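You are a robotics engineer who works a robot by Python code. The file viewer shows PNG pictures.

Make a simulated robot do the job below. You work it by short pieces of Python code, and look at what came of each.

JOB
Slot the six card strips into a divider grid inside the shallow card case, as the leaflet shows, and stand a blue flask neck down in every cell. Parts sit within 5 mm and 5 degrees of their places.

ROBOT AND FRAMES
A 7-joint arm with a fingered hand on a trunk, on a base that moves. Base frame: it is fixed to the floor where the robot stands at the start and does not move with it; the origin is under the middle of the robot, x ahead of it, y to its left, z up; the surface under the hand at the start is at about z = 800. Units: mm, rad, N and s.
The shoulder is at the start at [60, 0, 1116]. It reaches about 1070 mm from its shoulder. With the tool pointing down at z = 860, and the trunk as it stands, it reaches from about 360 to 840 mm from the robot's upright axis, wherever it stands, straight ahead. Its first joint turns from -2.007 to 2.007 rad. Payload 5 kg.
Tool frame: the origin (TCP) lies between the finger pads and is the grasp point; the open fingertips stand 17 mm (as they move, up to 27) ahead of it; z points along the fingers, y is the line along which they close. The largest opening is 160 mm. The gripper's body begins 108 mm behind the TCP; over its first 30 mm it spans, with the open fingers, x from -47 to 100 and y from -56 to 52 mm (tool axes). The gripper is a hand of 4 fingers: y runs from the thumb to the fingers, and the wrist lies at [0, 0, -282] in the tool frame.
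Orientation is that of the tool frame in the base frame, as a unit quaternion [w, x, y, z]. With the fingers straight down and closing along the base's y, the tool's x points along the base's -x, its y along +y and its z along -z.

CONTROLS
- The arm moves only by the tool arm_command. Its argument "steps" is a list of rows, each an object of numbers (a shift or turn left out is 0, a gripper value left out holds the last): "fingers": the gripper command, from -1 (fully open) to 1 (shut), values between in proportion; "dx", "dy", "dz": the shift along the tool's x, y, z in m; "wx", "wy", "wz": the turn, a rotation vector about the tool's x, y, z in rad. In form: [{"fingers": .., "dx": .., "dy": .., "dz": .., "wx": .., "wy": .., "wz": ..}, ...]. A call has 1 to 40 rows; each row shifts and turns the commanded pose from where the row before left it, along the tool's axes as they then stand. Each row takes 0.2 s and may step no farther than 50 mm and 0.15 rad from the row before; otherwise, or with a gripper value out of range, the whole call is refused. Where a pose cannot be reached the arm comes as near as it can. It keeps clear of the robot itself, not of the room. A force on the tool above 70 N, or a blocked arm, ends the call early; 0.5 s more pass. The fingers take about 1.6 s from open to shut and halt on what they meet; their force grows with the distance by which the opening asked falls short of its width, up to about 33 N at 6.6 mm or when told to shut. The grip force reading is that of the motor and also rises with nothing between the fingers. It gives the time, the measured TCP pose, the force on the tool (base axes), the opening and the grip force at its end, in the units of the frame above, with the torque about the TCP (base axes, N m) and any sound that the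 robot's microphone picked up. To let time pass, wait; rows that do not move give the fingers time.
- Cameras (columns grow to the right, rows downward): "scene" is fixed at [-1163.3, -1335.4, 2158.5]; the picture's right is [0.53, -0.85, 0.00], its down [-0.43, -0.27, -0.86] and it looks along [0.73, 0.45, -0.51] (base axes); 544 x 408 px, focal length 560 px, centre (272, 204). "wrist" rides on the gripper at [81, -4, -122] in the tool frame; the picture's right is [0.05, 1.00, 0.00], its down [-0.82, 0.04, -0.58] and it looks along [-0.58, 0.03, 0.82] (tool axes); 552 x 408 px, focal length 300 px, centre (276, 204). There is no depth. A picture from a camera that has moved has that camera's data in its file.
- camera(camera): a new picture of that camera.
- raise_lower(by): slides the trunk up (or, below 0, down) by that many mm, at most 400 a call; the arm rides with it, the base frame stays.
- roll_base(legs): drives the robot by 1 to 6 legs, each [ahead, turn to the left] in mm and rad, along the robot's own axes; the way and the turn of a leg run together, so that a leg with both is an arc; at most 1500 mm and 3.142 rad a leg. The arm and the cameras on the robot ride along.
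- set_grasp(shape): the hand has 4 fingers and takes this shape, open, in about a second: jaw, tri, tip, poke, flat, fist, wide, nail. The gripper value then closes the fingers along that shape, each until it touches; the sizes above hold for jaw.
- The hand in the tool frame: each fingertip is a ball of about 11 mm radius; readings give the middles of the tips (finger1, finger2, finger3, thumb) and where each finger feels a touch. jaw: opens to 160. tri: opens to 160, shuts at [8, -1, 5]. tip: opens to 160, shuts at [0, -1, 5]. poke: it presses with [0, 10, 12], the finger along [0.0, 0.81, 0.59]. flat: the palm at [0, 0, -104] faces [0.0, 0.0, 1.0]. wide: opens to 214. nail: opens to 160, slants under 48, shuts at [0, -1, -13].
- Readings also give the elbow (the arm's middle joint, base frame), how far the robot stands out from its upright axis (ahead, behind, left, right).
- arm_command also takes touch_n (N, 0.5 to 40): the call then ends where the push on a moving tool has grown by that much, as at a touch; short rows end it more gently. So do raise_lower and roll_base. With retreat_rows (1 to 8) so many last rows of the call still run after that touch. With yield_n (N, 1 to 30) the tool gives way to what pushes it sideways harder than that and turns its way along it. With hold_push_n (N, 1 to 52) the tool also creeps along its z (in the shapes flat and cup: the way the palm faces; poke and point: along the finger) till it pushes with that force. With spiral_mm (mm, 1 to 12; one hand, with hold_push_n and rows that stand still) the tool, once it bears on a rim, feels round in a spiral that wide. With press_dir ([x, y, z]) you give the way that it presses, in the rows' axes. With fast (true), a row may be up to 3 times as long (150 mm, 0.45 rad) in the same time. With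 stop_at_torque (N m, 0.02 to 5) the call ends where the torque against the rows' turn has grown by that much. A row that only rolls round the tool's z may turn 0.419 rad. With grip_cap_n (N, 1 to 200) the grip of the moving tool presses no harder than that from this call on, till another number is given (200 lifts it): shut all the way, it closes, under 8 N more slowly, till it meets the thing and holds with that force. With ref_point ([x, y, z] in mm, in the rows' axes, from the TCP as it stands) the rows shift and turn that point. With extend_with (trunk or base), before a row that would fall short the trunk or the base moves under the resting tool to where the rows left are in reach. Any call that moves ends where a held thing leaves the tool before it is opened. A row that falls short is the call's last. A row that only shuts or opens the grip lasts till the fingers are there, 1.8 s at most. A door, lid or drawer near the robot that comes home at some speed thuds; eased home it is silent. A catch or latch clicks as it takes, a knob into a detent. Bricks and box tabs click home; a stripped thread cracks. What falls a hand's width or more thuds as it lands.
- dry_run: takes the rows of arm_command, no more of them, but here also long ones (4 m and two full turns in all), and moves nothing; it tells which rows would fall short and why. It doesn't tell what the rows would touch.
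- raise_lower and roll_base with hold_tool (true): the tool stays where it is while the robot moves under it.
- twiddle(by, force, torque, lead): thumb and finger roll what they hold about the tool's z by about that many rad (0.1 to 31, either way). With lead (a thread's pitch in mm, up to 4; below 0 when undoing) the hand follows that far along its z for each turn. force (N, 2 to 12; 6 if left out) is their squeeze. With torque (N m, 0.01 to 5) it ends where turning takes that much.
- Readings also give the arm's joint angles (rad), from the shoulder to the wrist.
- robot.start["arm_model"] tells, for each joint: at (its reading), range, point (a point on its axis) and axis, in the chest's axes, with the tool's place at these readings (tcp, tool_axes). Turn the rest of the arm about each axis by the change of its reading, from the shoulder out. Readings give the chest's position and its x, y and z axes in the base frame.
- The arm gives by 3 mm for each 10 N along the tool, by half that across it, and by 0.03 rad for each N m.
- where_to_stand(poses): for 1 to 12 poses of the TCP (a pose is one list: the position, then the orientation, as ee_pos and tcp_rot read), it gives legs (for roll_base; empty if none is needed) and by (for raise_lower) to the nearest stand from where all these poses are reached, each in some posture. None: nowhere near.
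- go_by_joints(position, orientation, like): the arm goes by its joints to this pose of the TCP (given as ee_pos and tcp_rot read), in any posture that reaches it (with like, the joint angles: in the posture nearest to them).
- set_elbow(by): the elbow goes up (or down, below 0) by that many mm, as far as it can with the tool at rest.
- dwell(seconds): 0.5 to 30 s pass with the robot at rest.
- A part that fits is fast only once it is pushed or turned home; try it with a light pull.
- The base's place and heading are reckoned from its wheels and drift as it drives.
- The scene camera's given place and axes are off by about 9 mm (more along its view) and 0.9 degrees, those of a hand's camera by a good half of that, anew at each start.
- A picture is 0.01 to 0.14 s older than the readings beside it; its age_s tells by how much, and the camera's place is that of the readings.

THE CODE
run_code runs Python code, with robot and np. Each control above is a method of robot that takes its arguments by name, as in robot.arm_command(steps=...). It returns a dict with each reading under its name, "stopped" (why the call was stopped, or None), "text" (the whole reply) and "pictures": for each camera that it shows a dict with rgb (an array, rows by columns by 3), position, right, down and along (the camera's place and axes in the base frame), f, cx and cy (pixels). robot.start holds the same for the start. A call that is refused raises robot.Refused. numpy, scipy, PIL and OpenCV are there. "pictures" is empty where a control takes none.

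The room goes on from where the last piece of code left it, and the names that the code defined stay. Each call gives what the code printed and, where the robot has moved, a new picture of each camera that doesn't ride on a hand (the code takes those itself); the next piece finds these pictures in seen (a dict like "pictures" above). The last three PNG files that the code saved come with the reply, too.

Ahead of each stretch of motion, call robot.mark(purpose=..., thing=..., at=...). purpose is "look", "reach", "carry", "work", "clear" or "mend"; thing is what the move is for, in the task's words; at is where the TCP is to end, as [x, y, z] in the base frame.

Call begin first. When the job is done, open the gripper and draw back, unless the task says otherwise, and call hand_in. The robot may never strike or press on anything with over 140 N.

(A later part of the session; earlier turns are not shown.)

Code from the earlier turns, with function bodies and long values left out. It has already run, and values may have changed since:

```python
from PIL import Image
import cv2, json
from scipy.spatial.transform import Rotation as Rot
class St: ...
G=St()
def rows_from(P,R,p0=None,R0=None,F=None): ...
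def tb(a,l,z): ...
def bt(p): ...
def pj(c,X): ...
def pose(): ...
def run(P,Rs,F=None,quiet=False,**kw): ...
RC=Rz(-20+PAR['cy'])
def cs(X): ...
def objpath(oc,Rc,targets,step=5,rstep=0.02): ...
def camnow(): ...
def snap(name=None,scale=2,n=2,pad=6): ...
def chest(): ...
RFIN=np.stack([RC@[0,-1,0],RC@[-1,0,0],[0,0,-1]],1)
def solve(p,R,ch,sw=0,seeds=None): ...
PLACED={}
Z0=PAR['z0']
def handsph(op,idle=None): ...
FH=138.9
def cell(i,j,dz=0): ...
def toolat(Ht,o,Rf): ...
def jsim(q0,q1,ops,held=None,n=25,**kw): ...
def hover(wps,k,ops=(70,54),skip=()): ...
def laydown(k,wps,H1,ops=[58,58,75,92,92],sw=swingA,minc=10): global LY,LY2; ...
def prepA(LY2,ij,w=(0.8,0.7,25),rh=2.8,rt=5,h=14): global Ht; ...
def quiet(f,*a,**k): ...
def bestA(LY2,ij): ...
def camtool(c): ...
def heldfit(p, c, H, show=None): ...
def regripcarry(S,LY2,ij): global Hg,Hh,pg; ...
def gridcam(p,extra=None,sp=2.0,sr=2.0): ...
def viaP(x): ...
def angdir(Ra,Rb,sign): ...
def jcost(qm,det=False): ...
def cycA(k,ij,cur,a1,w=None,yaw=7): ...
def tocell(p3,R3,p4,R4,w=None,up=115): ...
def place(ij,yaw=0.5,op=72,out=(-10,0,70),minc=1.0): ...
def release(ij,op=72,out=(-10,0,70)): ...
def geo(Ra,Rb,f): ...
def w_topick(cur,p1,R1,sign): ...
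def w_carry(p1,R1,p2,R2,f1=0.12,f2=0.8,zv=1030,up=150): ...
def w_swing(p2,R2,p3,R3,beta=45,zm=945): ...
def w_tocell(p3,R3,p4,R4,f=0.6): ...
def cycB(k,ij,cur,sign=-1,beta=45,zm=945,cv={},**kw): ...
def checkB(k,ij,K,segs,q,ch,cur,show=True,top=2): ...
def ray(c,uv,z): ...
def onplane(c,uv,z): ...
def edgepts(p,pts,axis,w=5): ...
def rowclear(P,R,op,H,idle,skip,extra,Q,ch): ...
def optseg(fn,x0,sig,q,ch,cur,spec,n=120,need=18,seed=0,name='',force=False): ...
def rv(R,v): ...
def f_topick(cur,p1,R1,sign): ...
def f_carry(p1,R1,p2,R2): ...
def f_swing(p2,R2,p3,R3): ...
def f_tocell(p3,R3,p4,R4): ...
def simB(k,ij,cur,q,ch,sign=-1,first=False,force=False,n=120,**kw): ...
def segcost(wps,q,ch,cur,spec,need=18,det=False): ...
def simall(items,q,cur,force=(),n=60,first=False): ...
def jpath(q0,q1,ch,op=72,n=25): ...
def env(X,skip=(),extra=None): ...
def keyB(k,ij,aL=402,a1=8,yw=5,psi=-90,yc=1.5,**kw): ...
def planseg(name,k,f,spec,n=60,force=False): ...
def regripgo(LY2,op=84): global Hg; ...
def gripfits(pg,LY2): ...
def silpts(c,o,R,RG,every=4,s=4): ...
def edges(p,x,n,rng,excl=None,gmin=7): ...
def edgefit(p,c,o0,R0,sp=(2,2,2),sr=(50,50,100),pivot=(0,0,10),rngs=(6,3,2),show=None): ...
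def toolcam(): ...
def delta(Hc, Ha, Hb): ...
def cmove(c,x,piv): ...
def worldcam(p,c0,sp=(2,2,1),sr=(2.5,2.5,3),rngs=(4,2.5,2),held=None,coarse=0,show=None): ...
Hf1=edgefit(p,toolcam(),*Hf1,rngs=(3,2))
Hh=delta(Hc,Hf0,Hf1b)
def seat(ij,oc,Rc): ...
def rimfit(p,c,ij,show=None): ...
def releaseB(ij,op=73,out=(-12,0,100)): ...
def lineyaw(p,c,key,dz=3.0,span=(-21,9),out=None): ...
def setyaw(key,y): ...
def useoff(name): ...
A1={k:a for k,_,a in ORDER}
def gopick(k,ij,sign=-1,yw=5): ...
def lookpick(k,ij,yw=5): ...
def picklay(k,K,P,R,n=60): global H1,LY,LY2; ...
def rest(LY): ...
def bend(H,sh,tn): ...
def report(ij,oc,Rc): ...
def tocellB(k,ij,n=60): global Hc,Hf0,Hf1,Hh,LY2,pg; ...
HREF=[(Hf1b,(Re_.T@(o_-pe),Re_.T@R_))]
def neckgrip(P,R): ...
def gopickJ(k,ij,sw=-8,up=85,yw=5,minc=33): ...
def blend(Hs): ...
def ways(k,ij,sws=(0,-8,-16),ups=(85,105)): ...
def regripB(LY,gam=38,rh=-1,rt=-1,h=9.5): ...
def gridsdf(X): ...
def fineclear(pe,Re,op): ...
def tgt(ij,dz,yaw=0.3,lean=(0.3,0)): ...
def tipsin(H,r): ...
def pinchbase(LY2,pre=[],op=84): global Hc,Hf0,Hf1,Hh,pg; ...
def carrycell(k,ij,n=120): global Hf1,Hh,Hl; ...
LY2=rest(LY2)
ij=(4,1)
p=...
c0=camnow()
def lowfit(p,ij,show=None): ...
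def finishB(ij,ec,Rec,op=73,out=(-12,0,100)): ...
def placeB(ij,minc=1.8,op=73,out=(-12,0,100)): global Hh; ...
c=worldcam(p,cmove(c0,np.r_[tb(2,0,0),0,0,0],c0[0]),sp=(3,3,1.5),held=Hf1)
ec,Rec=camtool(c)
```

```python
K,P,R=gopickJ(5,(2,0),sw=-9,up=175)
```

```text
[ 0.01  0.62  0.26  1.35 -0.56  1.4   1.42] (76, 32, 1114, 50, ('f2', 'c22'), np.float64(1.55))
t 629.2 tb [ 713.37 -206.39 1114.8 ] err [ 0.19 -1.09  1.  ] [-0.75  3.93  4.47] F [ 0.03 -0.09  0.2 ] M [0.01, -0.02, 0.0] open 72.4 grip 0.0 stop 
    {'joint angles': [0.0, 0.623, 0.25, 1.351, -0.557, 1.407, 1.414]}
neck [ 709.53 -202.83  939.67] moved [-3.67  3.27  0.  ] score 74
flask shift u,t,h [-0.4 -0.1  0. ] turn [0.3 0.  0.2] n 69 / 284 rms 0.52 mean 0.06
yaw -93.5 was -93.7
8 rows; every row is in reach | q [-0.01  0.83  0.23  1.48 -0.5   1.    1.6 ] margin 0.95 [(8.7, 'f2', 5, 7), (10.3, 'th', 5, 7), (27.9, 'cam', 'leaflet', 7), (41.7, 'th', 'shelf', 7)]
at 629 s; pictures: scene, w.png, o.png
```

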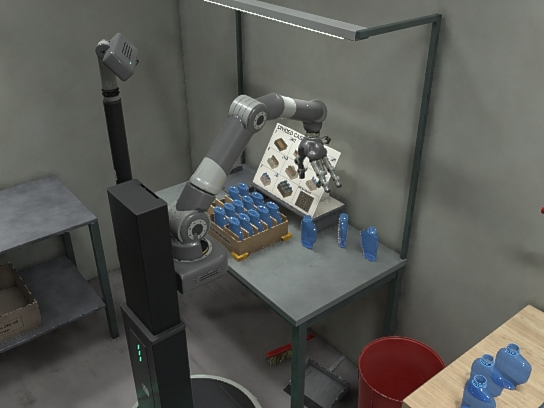

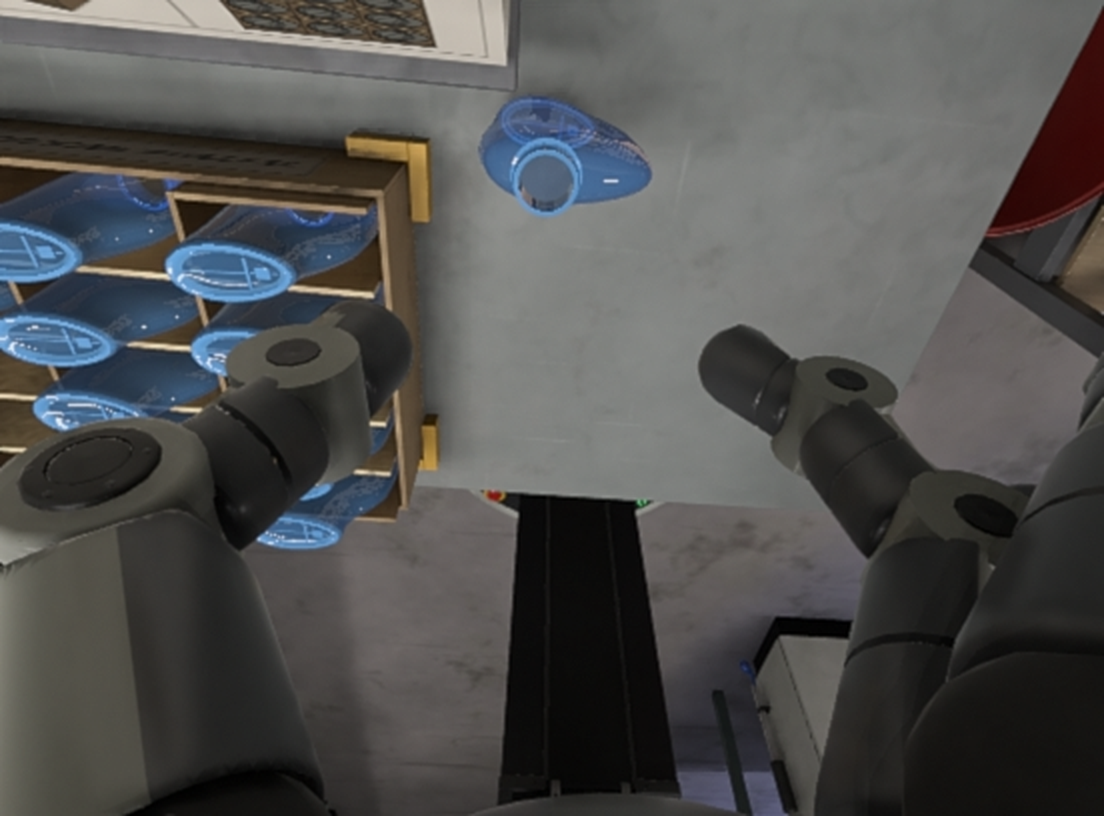

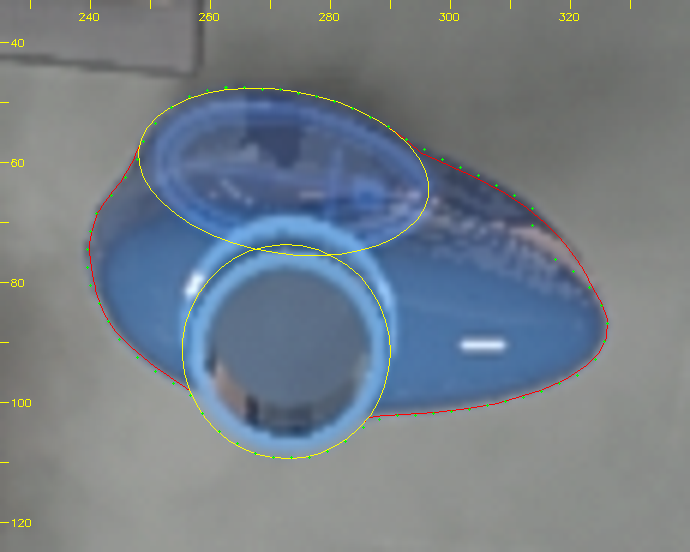

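```python
print(handsph(54)['cam'])
```

```text
[[  70.  -18. -116.    8.]
 [  70.  -18. -130.    8.]
 [  92.  -18. -116.    8.]
 [  92.  -18. -130.    8.]
 [  70.   10. -116.    8.]
 [  70.   10. -130.    8.]
 [  92.   10. -116.    8.]
 [  92.   10. -130.    8.]]
at 629 s; pictures: none, as the robot has not moved
```

```python
p=snap('w.png'); c=camnow(); a=cv2.resize(p['rgb'],None,fx=2,fy=2,interpolation=cv2.INTER_CUBIC)
u=np.array([0.495,0,0.869]); o=np.array([757,0,905.])
segs=[(o+[0,-184,0],o+[0,243,0]),(o+[0,-184,0],o+[0,-184,0]+u*310),([743,-184,895],[743,243,895]),([743,-184,895],[940,-184,895]),([743,-184,Z0],[743,-184,895])]
for s in segs:
    X=np.array([tb(*v) for v in np.linspace(np.array(s[0],float),np.array(s[1],float),30)]); X=X[((X-c[0])@c[1][:,2])>30]
    if len(X)>1: cv2.polylines(a,[(pj(c,X)*2).astype(np.int32)],False,(255,0,255),1)
Image.fromarray(a[:400,:700]).resize((1400,800)).save('o.png')
pe,Re=P[-1],R[-1]; print([bt(pe+Re@v[:3]).round(0).tolist() for v in handsph(54)['cam']])
```

```text
[[779.0, -182.0, 1055.0], [779.0, -182.0, 1069.0], [801.0, -182.0, 1055.0], [801.0, -182.0, 1069.0], [780.0, -210.0, 1055.0], [780.0, -210.0, 1069.0], [802.0, -210.0, 1055.0], [802.0, -210.0, 1069.0]]
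at 629 s; pictures: w.png, o.png
```

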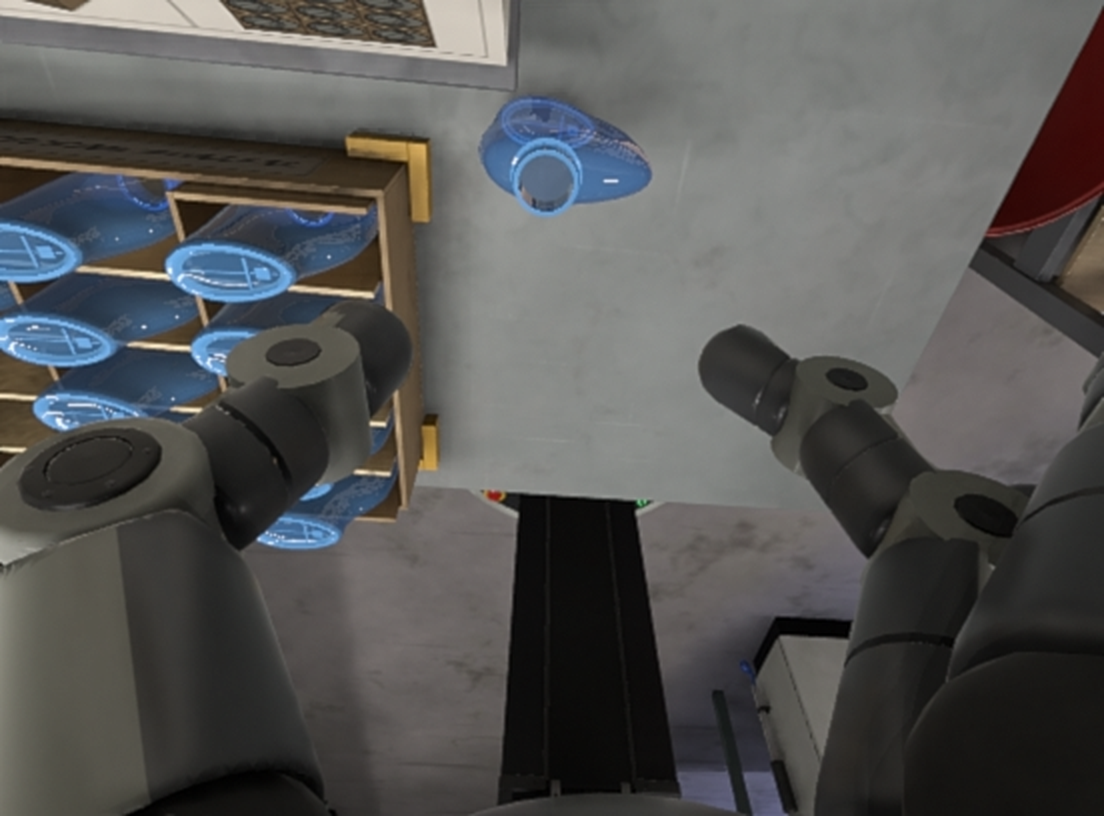

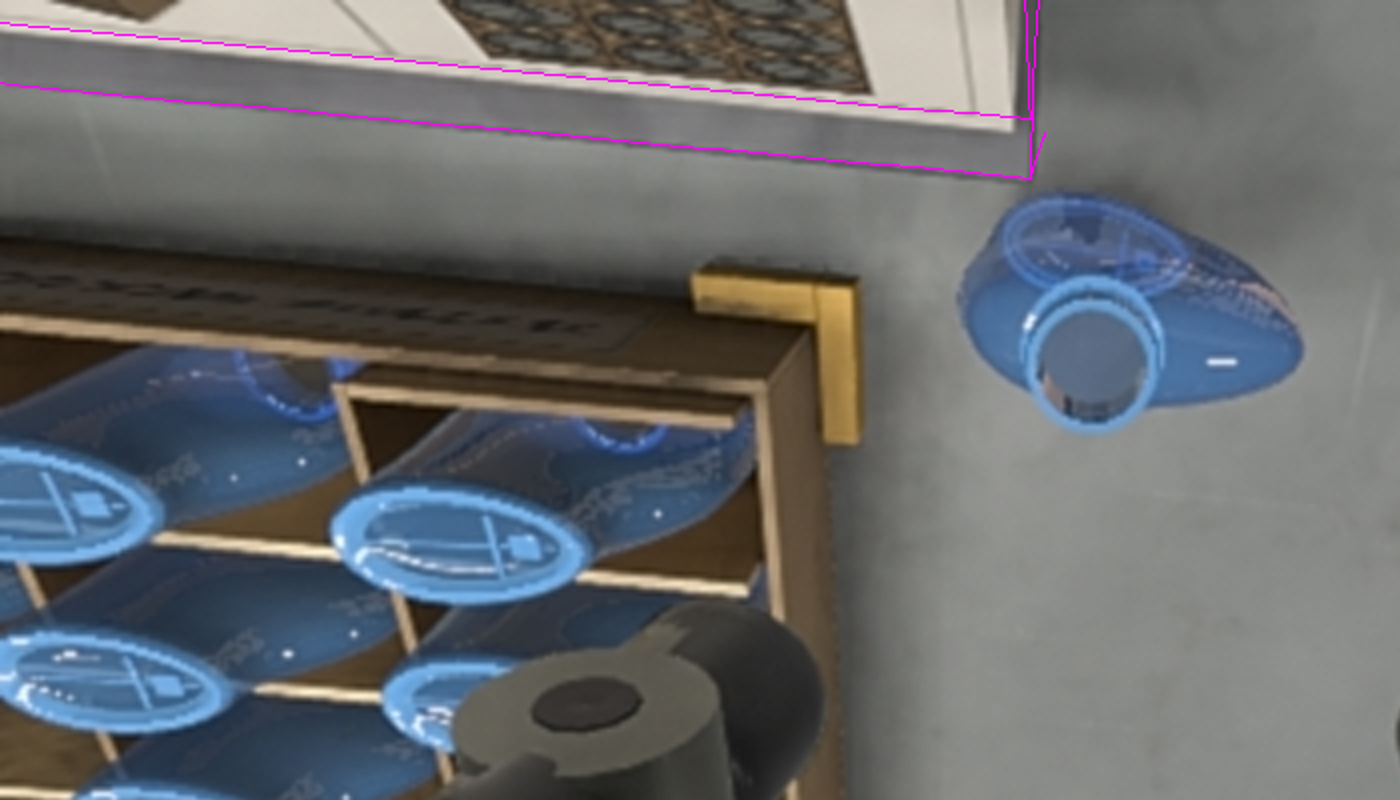

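```python
picklay(5,K,P,R,n=150)
```

```text
neck grip 28.0 14.2 None [None, [-1.3, 14.9, 6.6], None, [1.1, -17.2, 4.1]] [ 0.62  0.33 -1.3 ]
carry   24 rows pen 0.0 [ 1.48  1.82  0.83  1.02 -1.03  2.39 -1.71] sw -58 m 0.13 q2 0.6 q6 0.8 dq 0.2 tight -0.0 / -1.0 ('flask', 'table') 0
every row is in reach
down [ 399.72 -551.72  819.2 ] [0.85 0.31 0.6 ]
flask shift u,t,h [-1.6  0.6 -2.5] turn [-1.3  1.6  1.1] n 118 / 118 rms 0.6 mean 0.09
lying [ 397.76 -411.74  816.72] [ 0.03 -1.    0.02]
swing   26 rows pen 0.3 [ 0.54  1.2   0.91  2.37 -2.37  2.18 -2.19] sw -54 m 0.11 q2 1.2 q6 2.18 dq 0.14 tight 13.3 / 12.3 ('f2', 'table') 0
every row is in reach
flask shift u,t,h [-2.   0.1  2.6] turn [-0.3 -1.2 -0.8] n 157 / 157 rms 0.51 mean -0.03
[ 397.18 -414.37  816.64] [ 0.99  0.01 -0.11] [ 0.01 -1.    0.03]
at 647 s; pictures: scene, o1.png, w.png, o.png
```

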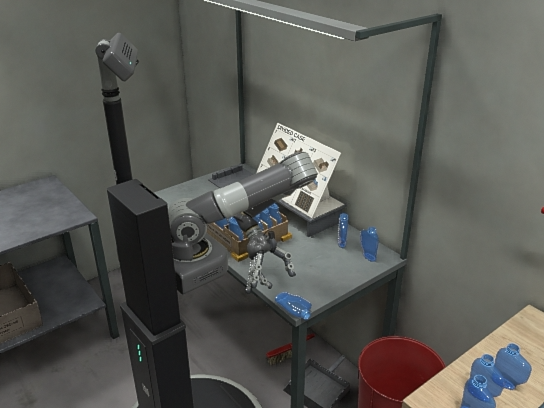

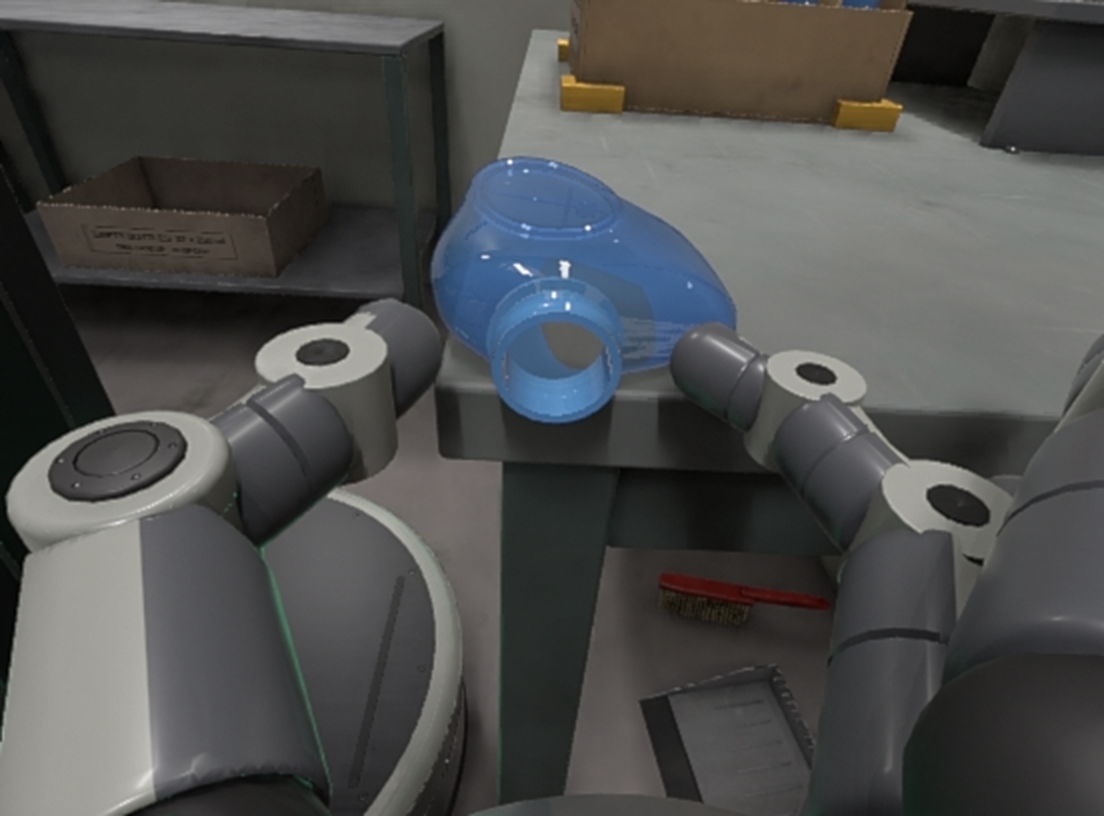

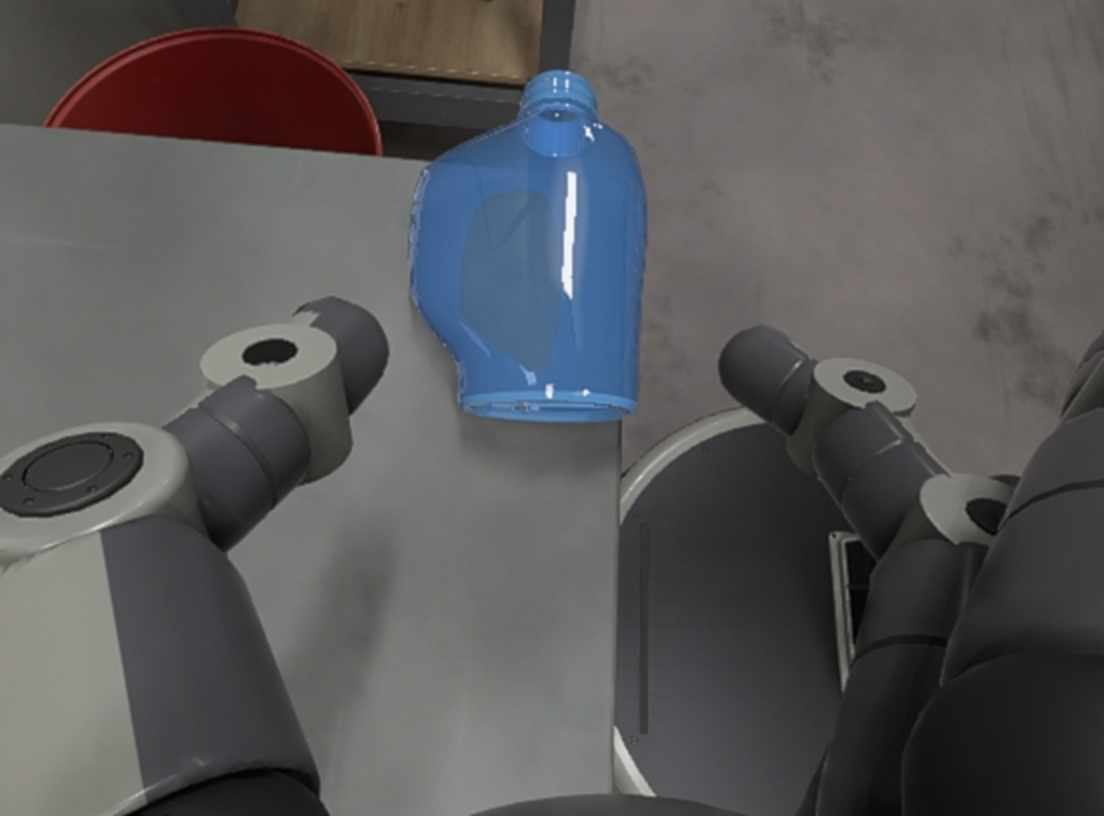

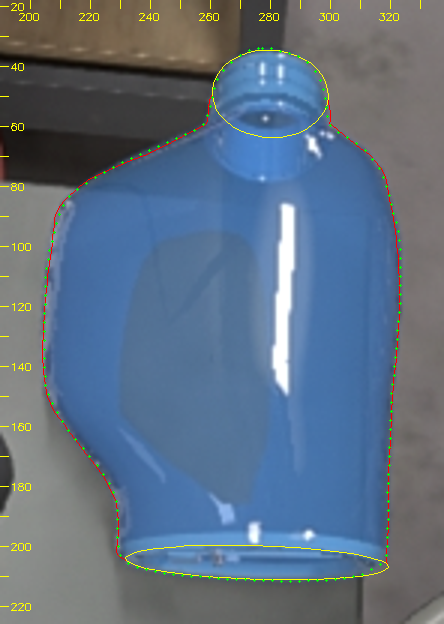

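```python
LY2=rest(LY2); pinchbase(LY2)
```

```text
4 rows; every row is in reach | q [ 0.48  1.31  0.73  2.28 -2.41  2.04 -2.06] margin 0.21 [(6.5, 'th', 'table', 3), (7.6, 'th', 'ly', 3), (9.1, 'f2', 'ly', 3), (20.1, 'f2', 'table', 3)]
touch None [ 0.33  0.55 -0.6 ] [-0.23  0.83 -1.89]
61.3 11.9 [None, [2.1, 32.5, 4.8], None, [-1.5, -33.9, 7.9]] [ 0.19  0.07 -0.3 ]
flask shift u,t,h [ 0.6 -0.  -1. ] turn [-0.   0.1 -3.2] n 151 / 151 rms 0.84 mean -0.21
edge shift u,t,h [-0.2 -1.6  0.4] turn [-1.2  0.   0.3] n 112 rms 0.54 mean -0.01
tips [[43.0, 7.7, 9.9], [-39.6, -6.5, 10.1]]
lifted 61.1 11.9 [None, [1.8, 33.3, 5.6], None, [-1.2, -34.1, 7.3]] None
edge shift u,t,h [-0.1 -0.1  0.3] turn [ 1.9 -0.   1. ] n 111 rms 0.56 mean 0.03
tips [[42.2, 7.1, 10.0], [-39.6, -5.7, 10.0]]
at 651 s; pictures: scene, w.png, o.png
```

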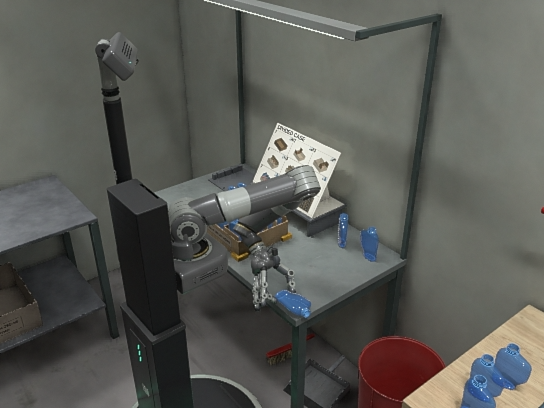

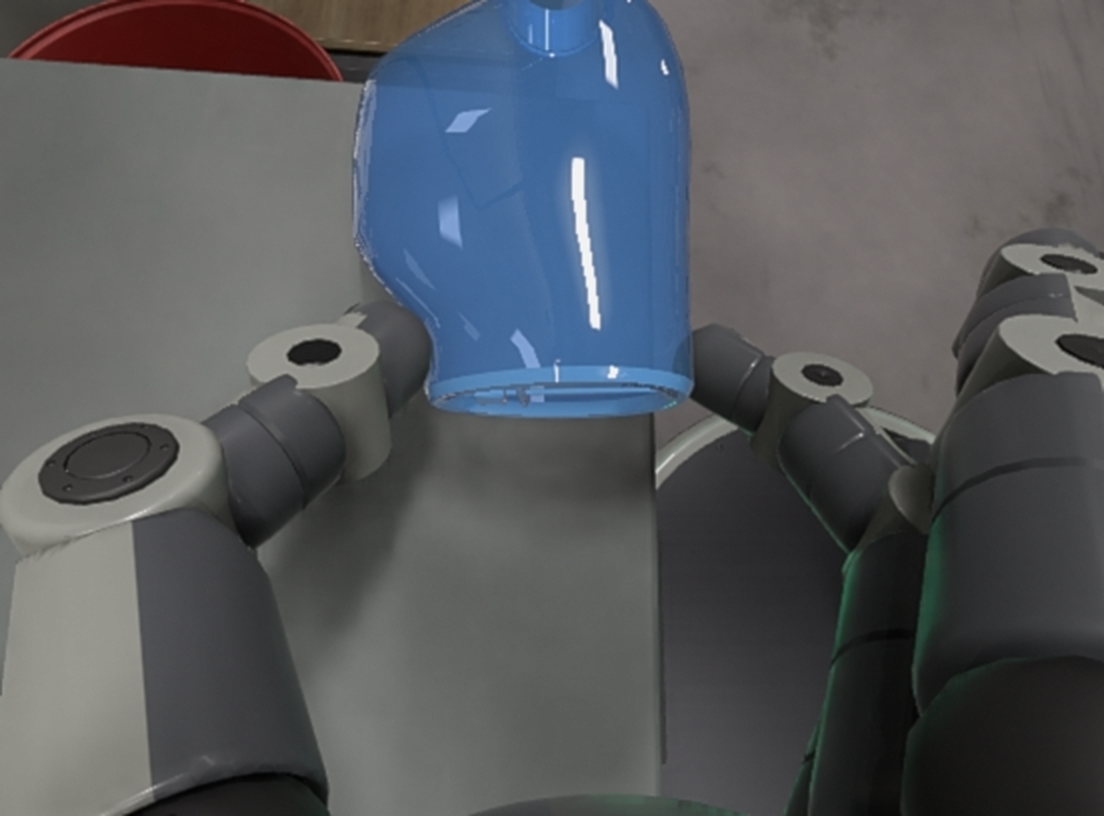

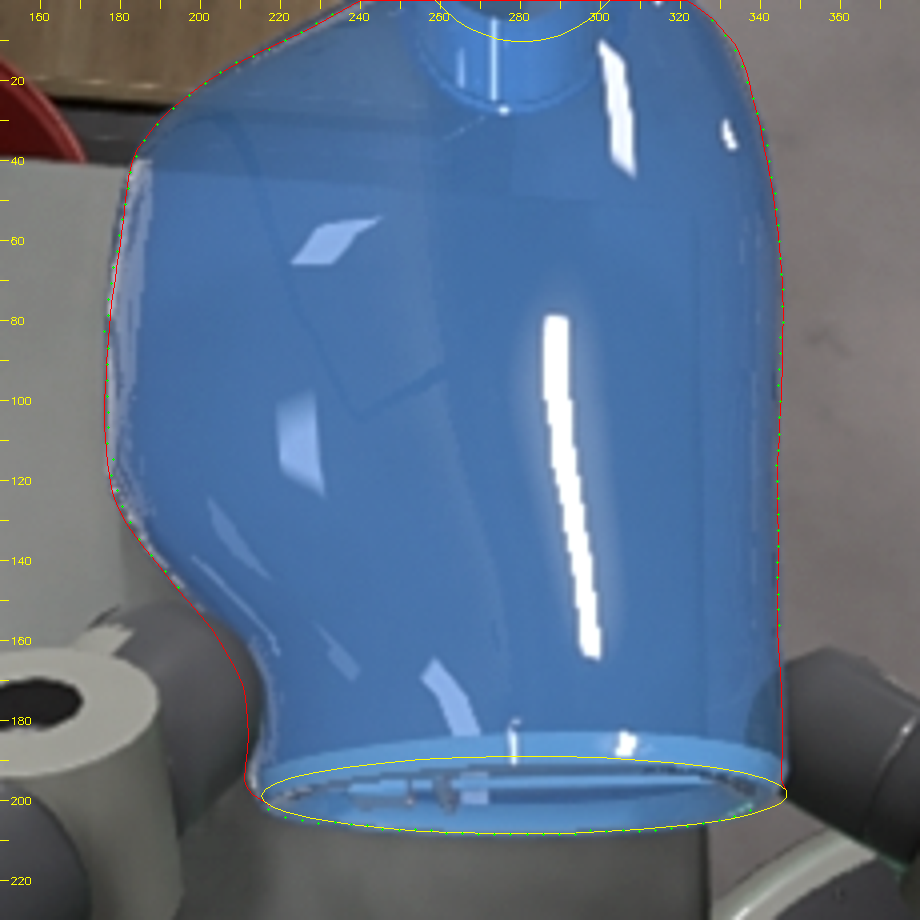

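```python
carrycell(5,(2,0))
```

```text
roll of earlier grips against this fit [-1.8 -1.1 -3.  -2.7 -0.1 -0.6 -0.3 -1.5]
tocell  24 rows pen 0.0 [-0.25  1.17  1.34  1.64 -2.41  1.92 -0.16] sw -64 m 0.22 q2 0.99 q6 1.86 dq 0.19 tight 4.5 / 3.5 ('flask', 'table') 0
every row is in reach
60.6 11.9 [None, [2.6, 32.6, 4.4], None, [-1.3, -33.7, 8.5]]
edge shift u,t,h [-0.1  0.2 -0.3] turn [-1.   0.4 -1.7] n 111 rms 0.66 mean 0.05
cam [ 2.  -0.5 -0.8] [-1.3  1.5 -2.4] {'g1': (1, 0.2), 'Rt2': (1, 1.2), 'Rt3': (2, 1.2), 'Rt4': (1, 0.9), 'Rwt': (1, -0.1), 'cL': (2, 0.0)} {'c00': (38, -0.6, 0.5), 'c01': (30, -0.3, 0.5), 'c02': (36, -0.4, 0.4), 'c12': (34, -0.2, 0.6), 'c11': (38, -0.1, 0.7), 'c10': (43, -0.4, 0.5), 'c21': (38, -0.5, 0.9)}
tool by picture - est [ 1.9 -0.9 -1. ]
base [  1.   -1.1 116.6] neck [ -1.4  -1.1 116.6] turn [-1.   0.  -1.5]
at 656 s; pictures: scene, w.png, o1.png, o.png
```

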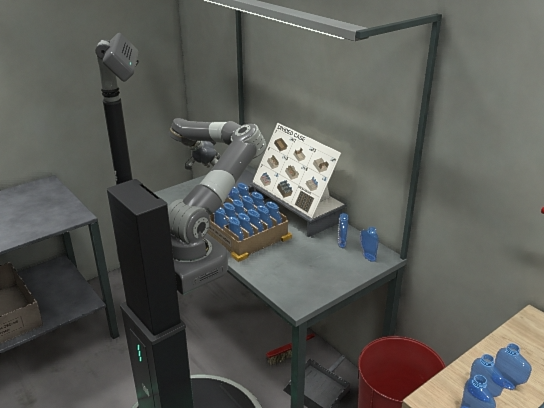

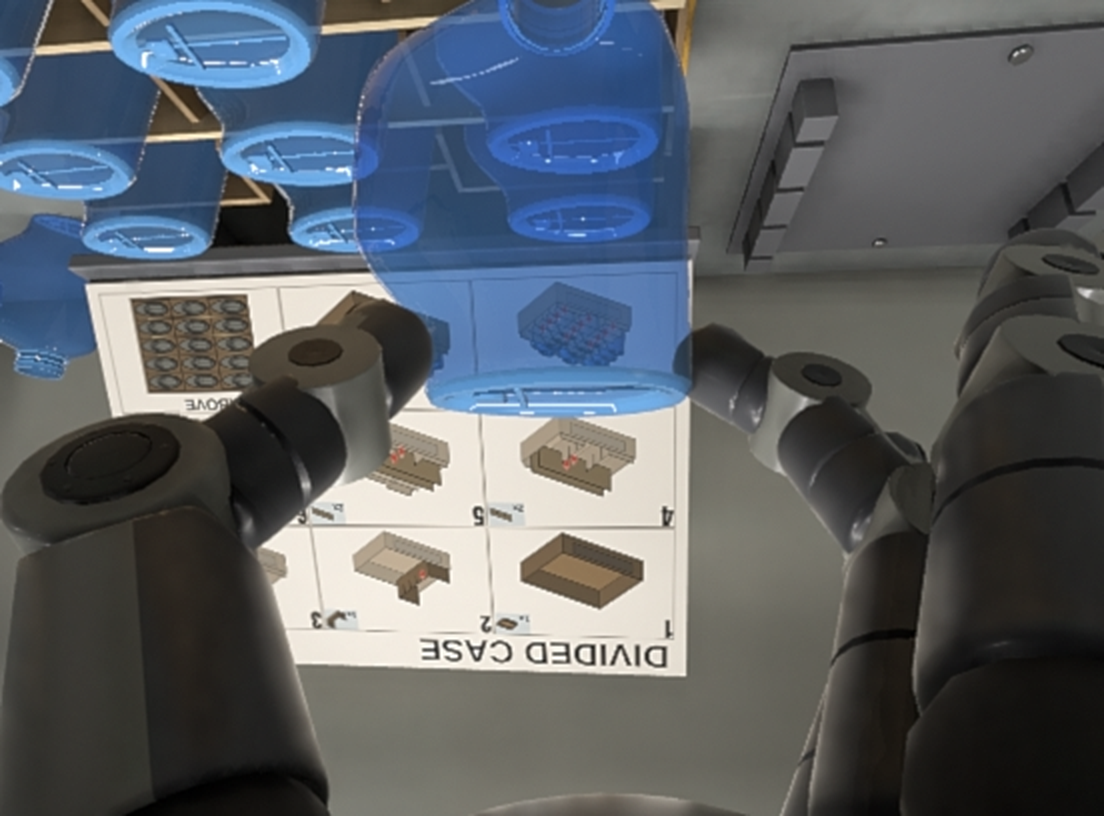

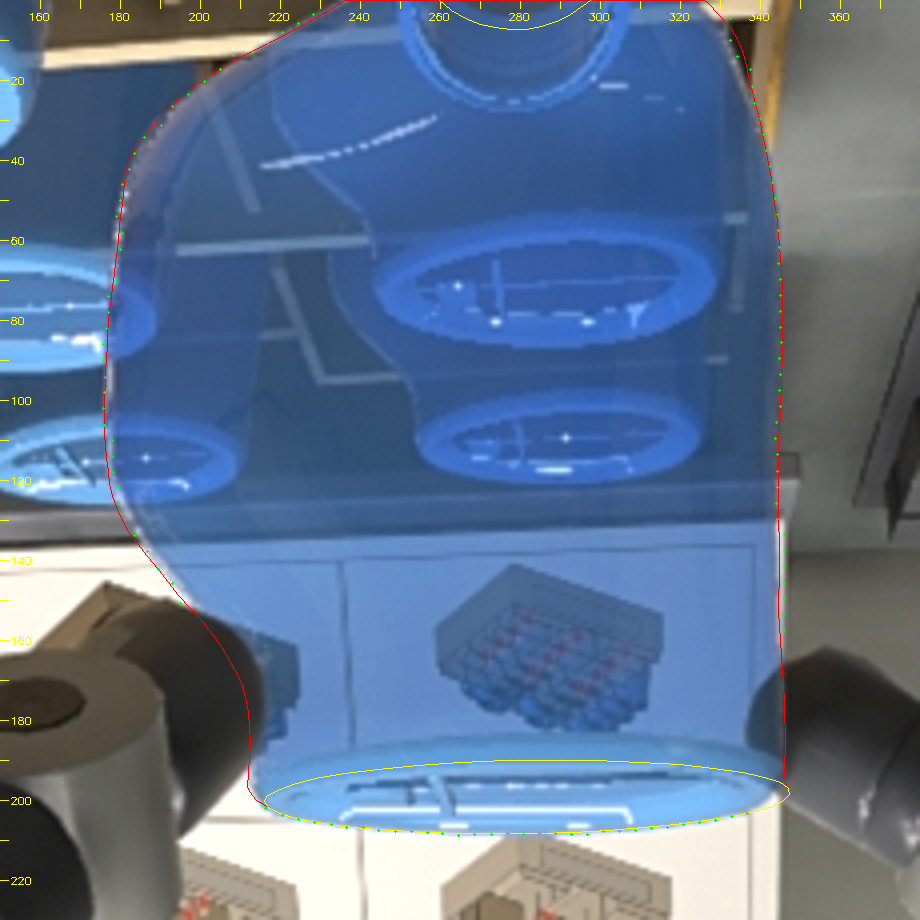

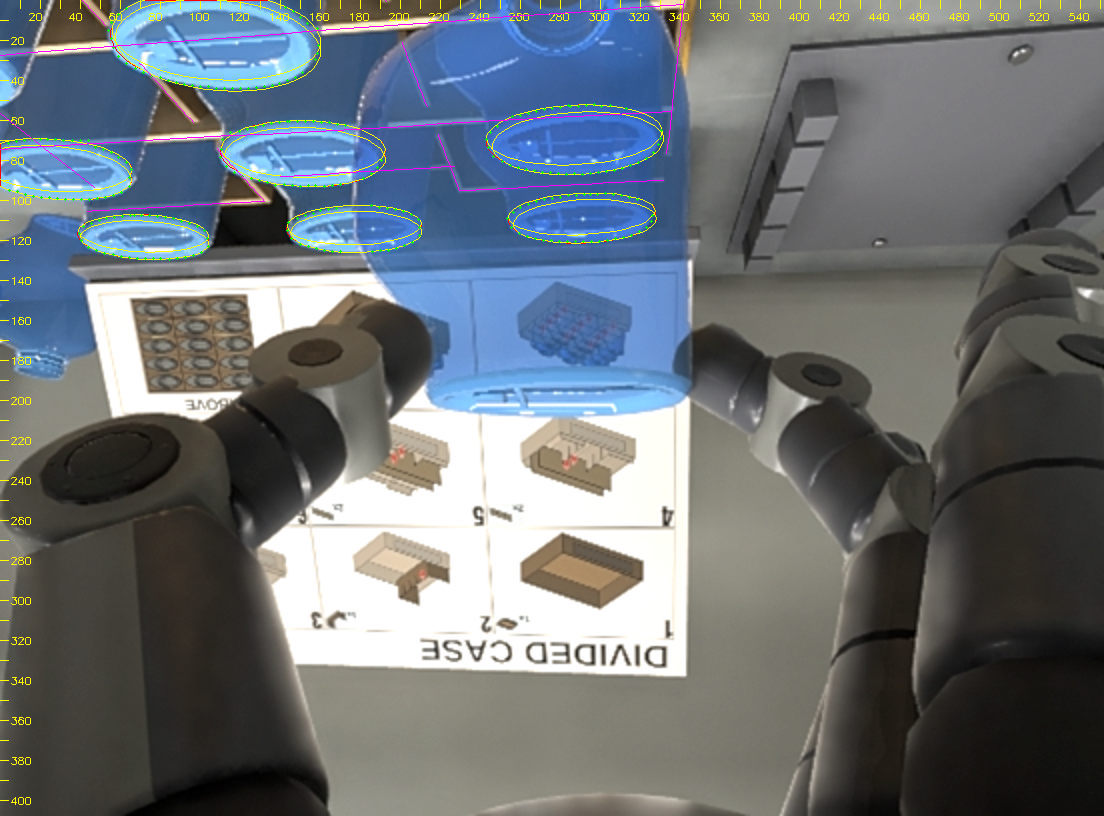

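```python
placeB((2,0))
```

```text
neck by references - by own grip [[0.7, 0.2, -0.2], [1.0, 0.1, -0.2], [0.5, 0.0, -0.1], [0.1, -0.1, -0.0], [0.6, -0.1, -0.1], [-0.9, -1.2, -0.1], [1.3, -0.4, -0.2], [0.6, -0.8, -0.1]]
roll of earlier grips against this fit [-0.   0.7 -1.2 -1.   1.6  1.1  1.4  0.2]
every row is in reach [(11.5, 'th', 'c31'), (13.6, 'th', 'c21'), (19.7, 'th', 'grid'), (22.6, 'f2', 'grid')]
force [ 0.01 -0.32 -0.3 ]
cam [ 0.5 -0.3  0.2] [ 2.1 -2.  -1.6] {'g2': (9, -0.0), 'g3': (4, 0.1), 'Lt1': (1, -0.6), 'Lt2': (3, -0.1), 'Lt3': (4, 0.0), 'cL': (3, -0.1)} {'c00': (43, 0.1, 0.7), 'c02': (8, 0.0, 0.8), 'c12': (16, -0.6, 1.5), 'c10': (27, 0.2, 0.9), 'c21': (24, 0.1, 1.5), 'c31': (21, 0.4, 0.8)}
base [ 0.  -0.9  8.2] neck [0.6 0.2 8.2] turn [ 0.2 -0.4 -0.3]
cam [-1.5 -0.   0.1] [ 0.5 -2.4 -1.9] {'g2': (9, 0.0), 'g3': (3, -0.0), 'Lt1': (1, -0.6), 'Lt2': (3, -0.1), 'Lt3': (4, 0.1), 'cL': (3, -0.0)} {'c00': (43, 0.1, 0.7), 'c02': (8, -0.2, 0.8), 'c12': (10, 0.9, 0.6), 'c10': (28, 0.1, 0.9), 'c21': (20, 0.4, 1.2), 'c31': (21, 0.5, 0.9)}
base [ 0.  -0.8  8.2] neck [0.7 0.1 8.2] turn [ 0.3 -0.3 -0.3]
cam [-3.6 -0.1  0.1] [ 0.6 -2.8 -1.6] {'g2': (10, -0.0), 'g3': (3, -0.0), 'Lt1': (1, -0.6), 'Lt2': (3, -0.0), 'Lt3': (4, 0.1), 'cL': (3, -0.0)} {'c00': (43, 0.2, 0.6), 'c02': (8, -0.1, 0.9), 'c12': (10, 0.9, 0.5), 'c10': (25, 0.2, 0.9), 'c21': (19, 0.6, 0.9), 'c31': (20, 0.5, 0.8)}
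base [-0.  -0.7  8.2] neck [0.7 0.1 8.2] turn [ 0.3 -0.4 -0.3]
base [ 0.  -0.8  8.2] neck [0.7 0.1 8.2] turn [ 0.3 -0.3 -0.3]
t 659.8 tb [551.51 174.45 935.6 ] err [-0.7   1.06  2.75] [ 0.55 -0.88  3.3 ] F [0.28 0.1  1.6 ] M [0.01, 0.04, 0.0] open 60.8 grip 12.2 stop stopped in row 4: the force on the tool changed by as much as was asked; the commanded pos
    {'touch': [None, [2.4, 31.9, 5.7], None, [-1.5, -34.4, 8.0]], 'joint angles': [-0.307, 1.293, 1.162, 1.653, -2.471, 1.773, 0.061]}
touch at -1.7 [0.28 0.1  1.6 ] [None, [2.4, 31.9, 5.7], None, [-1.5, -34.4, 8.0]]
open 72.3 None
t 662.8 tb [ 539.75  173.96 1036.1 ] err [ 0.25 -0.57  0.5 ] [2.35 0.81 5.43] F [ 0.29 -0.21 -0.3 ] M [-0.02, -0.01, 0.0] open 72.3 grip 0.1 stop 
    {'joint angles': [-0.272, 1.14, 1.264, 1.682, -2.361, 1.852, -0.047]}
cam [ 2.8 -1.5 -0.3] [ 0.3  2.7 -1.7] {'g0': (1, 0.7), 'g1': (2, 0.3), 'Lt0': (2, -0.1), 'Lt1': (3, -0.1), 'Lt2': (3, 0.0), 'Lwt2': (1, 0.2), 'Rt2': (3, 0.9), 'Rt3': (1, 0.6), 'Rwt': (1, -0.1), 'cL': (4, -0.4), 'cB': (1, -0.1)} {'c00': (39, -0.3, 0.5), 'c01': (36, -0.4, 0.7), 'c02': (35, -0.4, 0.6), 'c12': (36, -0.3, 0.6), 'c11': (44, -0.4, 0.8), 'c10': (47, -0.5, 0.6), 'c21': (54, -0.1, 0.8), 'c31': (26, -0.9, 1.0)}
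cell (2, 0) off x,y,yaw [-0.1 -0.1  2.5] n 79 rms 0.57
yaw by mould line (0.5, 23)
at 663 s; pictures: scene, o1.png, w.png, o.png
```

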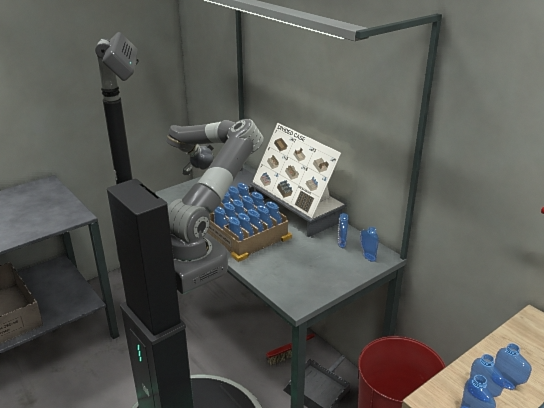

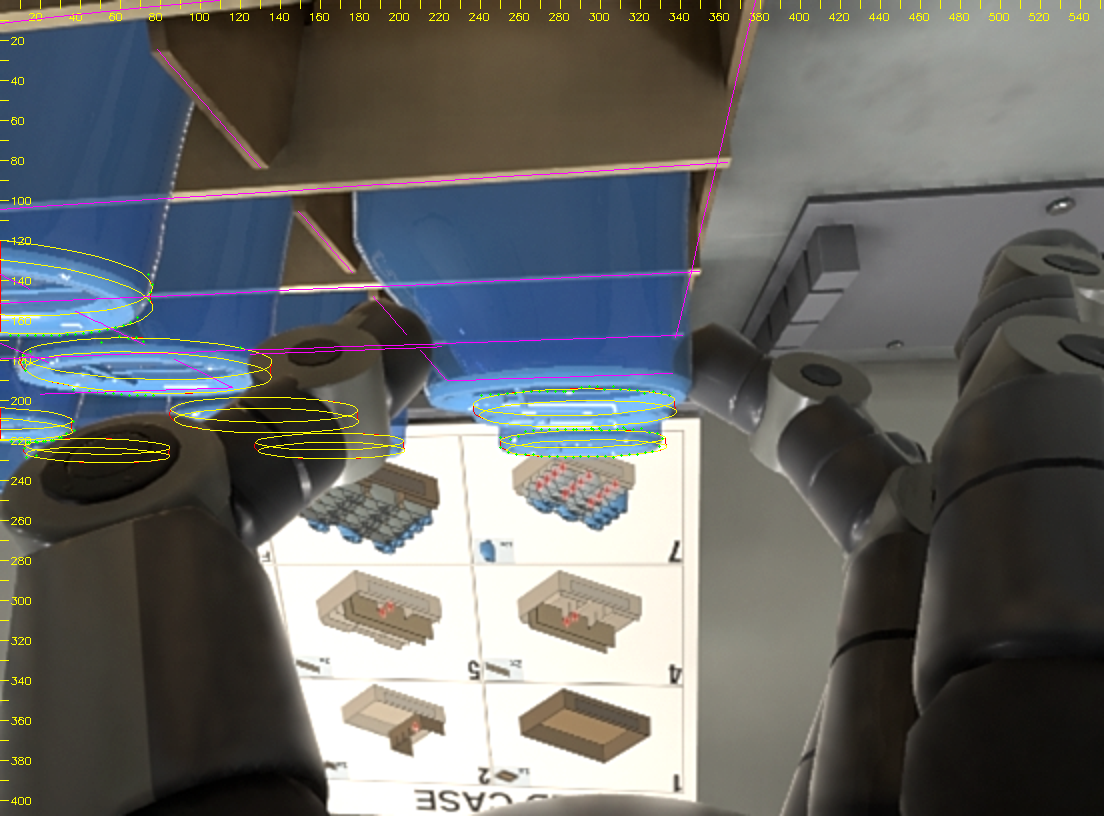

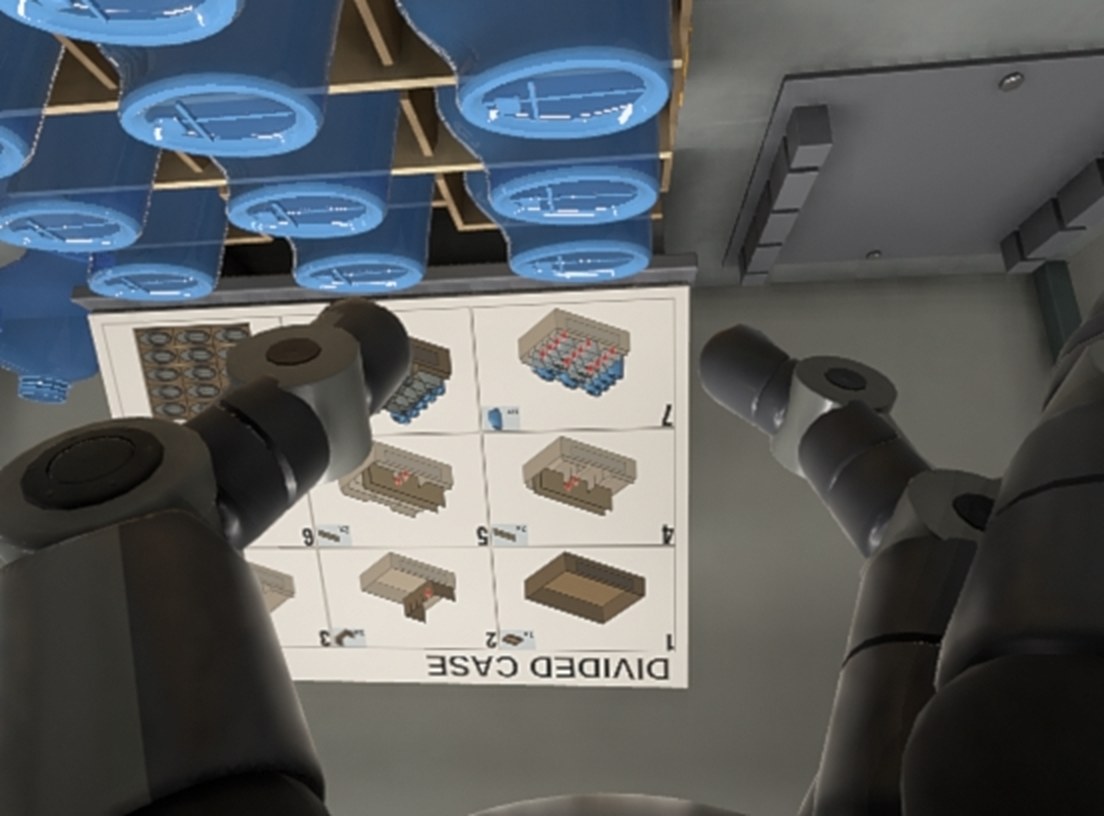

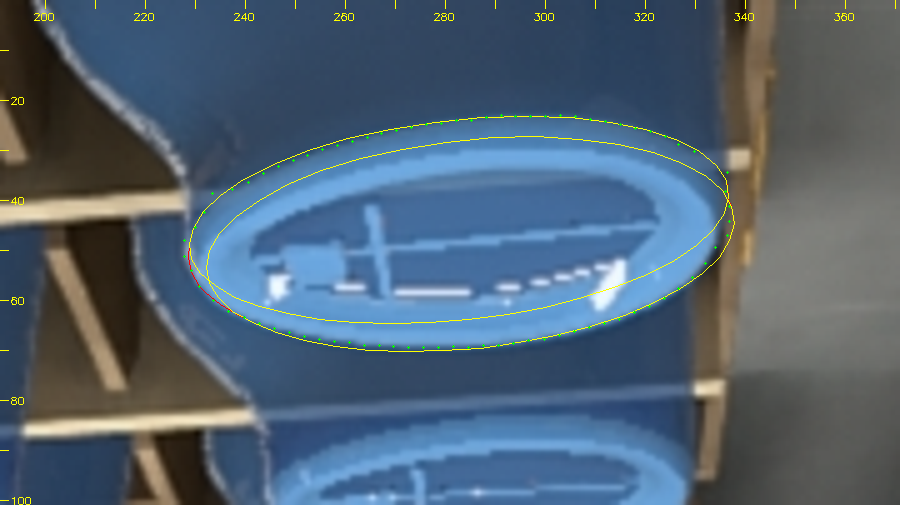

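```python
ways(13,(3,0),sws=(0,-10,-20),ups=(120,180,220))
```

```text
swivel -60
[(28.9, 'f1', 14, 0), (38.8, 'body', 'leaflet', 0), (42.8, 'cam', 'wall', 0)]
120 0 [-0.02  1.03 -0.    0.74 -0.49  1.64  1.67] (111, 91, 1059, -21, ('th', 'c12'), np.float64(1.87))
120 -10 [ 0.05  1.04  0.2   0.73 -0.67  1.65  1.73] (91, 76, 1059, -16, ('f1', 'leaflet'), np.float64(1.77))
120 -20 [ 0.12  1.06  0.4   0.73 -0.85  1.67  1.78] (73, 61, 1059, -15, ('f1', 'leaflet'), np.float64(1.82))
180 0 [-0.02  1.03 -0.    0.6  -0.58  1.84  1.58] (118, 70, 1119, -16, ('f1', 'leaflet'), np.float64(1.78))
180 -10 [ 0.04  1.03  0.2   0.6  -0.75  1.84  1.63] (99, 56, 1119, -15, ('f1', 'leaflet'), np.float64(1.67))
180 -20 [ 0.1   1.05  0.39  0.6  -0.93  1.86  1.67] (82, 41, 1119, -15, ('f1', 'leaflet'), np.float64(1.72))
220 0 [-0.02  1.07 -0.    0.42 -0.68  2.03  1.48] (125, 59, 1159, -15, ('f1', 'leaflet'), np.float64(1.68))
220 -10 [ 0.02  1.07  0.19  0.43 -0.85  2.03  1.52] (107, 46, 1159, -14, ('f1', 'leaflet'), np.float64(1.56))
220 -20 [ 0.06  1.08  0.38  0.42 -1.02  2.05  1.54] (91, 32, 1159, -15, ('f1', 'leaflet'), np.float64(1.59))
at 663 s; pictures: none, as the robot has not moved
```

```python
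useoff('pick'); K=keyB(13,(3,0),a1=A1[13],yw=5); p1,R1=K['pick']; q=np.array(G.last['joint angles']); ch=chest(); print(bt(p1))
for a in (640,690,740):
  for l in (-260,-320):
    for z in (1120,1170):
      for sw in (0,-10):
        qe=solve(tb(a,l,z),R1,ch,sw); print(a,l,z,sw,qe.round(2),jpath(q,qe,ch))
```

```text
[ 836.73 -291.52  938.8 ]
640 -260 1120 0 [-0.09  0.4  -0.    1.67 -0.35  1.26  1.88] (88, 43, 1120, 33, ('th', 'c22'), np.float64(2.01))
640 -260 1120 -10 [ 0.23  0.43  0.41  1.67 -0.54  1.27  2.02] (60, 20, 1120, 53, ('th', 'c22'), np.float64(2.06))
640 -260 1170 0 [-0.09  0.36 -0.    1.6  -0.4   1.4   1.83] (91, 29, 1170, 48, ('th', 'c22'), np.float64(1.96))
640 -260 1170 -10 [ 0.25  0.39  0.44  1.6  -0.58  1.41  1.96] (65, 8, 1170, 67, ('th', 'c21'), np.float64(2.0))
640 -320 1120 0 [ 0.02  0.4  -0.    1.68 -0.35  1.25  1.77] (84, 43, 1120, 34, ('th', 'c22'), np.float64(2.01))
640 -320 1120 -10 [ 0.34  0.42  0.41  1.68 -0.54  1.27  1.91] (60, 19, 1120, 54, ('th', 'c22'), np.float64(1.96))
640 -320 1170 0 [ 0.02  0.35 -0.    1.61 -0.4   1.39  1.72] (89, 29, 1170, 49, ('th', 'c22'), np.float64(1.96))
640 -320 1170 -10 [ 0.37  0.38  0.44  1.61 -0.57  1.41  1.85] (66, 7, 1170, 68, ('th', 'c21'), np.float64(1.9))
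690 -260 1120 0 [-0.08  0.52 -0.    1.48 -0.38  1.34  1.84] (95, 49, 1120, 26, ('th', 'c22'), np.float64(1.98))
690 -260 1120 -10 [ 0.15  0.54  0.33  1.48 -0.57  1.36  1.96] (69, 29, 1120, 44, ('th', 'c22'), np.float64(2.01))
690 -260 1170 0 [-0.08  0.49 -0.    1.41 -0.43  1.48  1.79] (98, 35, 1170, 42, ('th', 'c22'), np.float64(1.93))
690 -260 1170 -10 [ 0.16  0.51  0.34  1.41 -0.6   1.49  1.9 ] (74, 16, 1170, 58, ('th', 'c22'), np.float64(1.95))
690 -320 1120 0 [ 0.02  0.52 -0.    1.49 -0.38  1.34  1.74] (91, 49, 1120, 28, ('th', 'c22'), np.float64(1.98))
690 -320 1120 -10 [ 0.25  0.54  0.33  1.49 -0.56  1.35  1.86] (68, 28, 1120, 45, ('th', 'c22'), np.float64(1.91))
690 -320 1170 0 [ 0.02  0.48 -0.    1.42 -0.43  1.48  1.69] (95, 34, 1170, 43, ('th', 'c22'), np.float64(1.93))
690 -320 1170 -10 [ 0.26  0.5   0.34  1.42 -0.6   1.49  1.8 ] (74, 16, 1170, 59, ('th', 'c22'), np.float64(1.85))
740 -260 1120 0 [-0.07  0.66 -0.    1.26 -0.42  1.45  1.79] (102, 55, 1120, 20, ('th', 'c22'), np.float64(1.94))
740 -260 1120 -10 [ 0.09  0.67  0.27  1.26 -0.6   1.46  1.9 ] (78, 37, 1120, 36, ('th', 'c22'), np.float64(1.94))
740 -260 1170 0 [-0.07  0.63 -0.    1.18 -0.47  1.59  1.74] (106, 41, 1170, 36, ('th', 'c22'), np.float64(1.89))
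740 -260 1170 -10 [ 0.09  0.64  0.28  1.18 -0.64  1.6   1.83] (84, 24, 1170, 50, ('f1', 'leaflet'), np.float64(1.88))
740 -320 1120 0 [ 0.02  0.65 -0.    1.27 -0.42  1.45  1.7 ] (98, 55, 1120, 21, ('th', 'c22'), np.float64(1.94))
740 -320 1120 -10 [ 0.19  0.67  0.27  1.27 -0.6   1.46  1.81] (76, 37, 1120, 35, ('f1', 'leaflet'), np.float64(1.85))
740 -320 1170 0 [ 0.02  0.62 -0.    1.19 -0.47  1.59  1.65] (102, 40, 1170, 37, ('th', 'c22'), np.float64(1.89))
740 -320 1170 -10 [ 0.19  0.64  0.28  1.19 -0.64  1.6   1.74] (82, 24, 1170, 40, ('f1', 'leaflet'), np.float64(1.79))
at 663 s; pictures: none, as the robot has not moved
```

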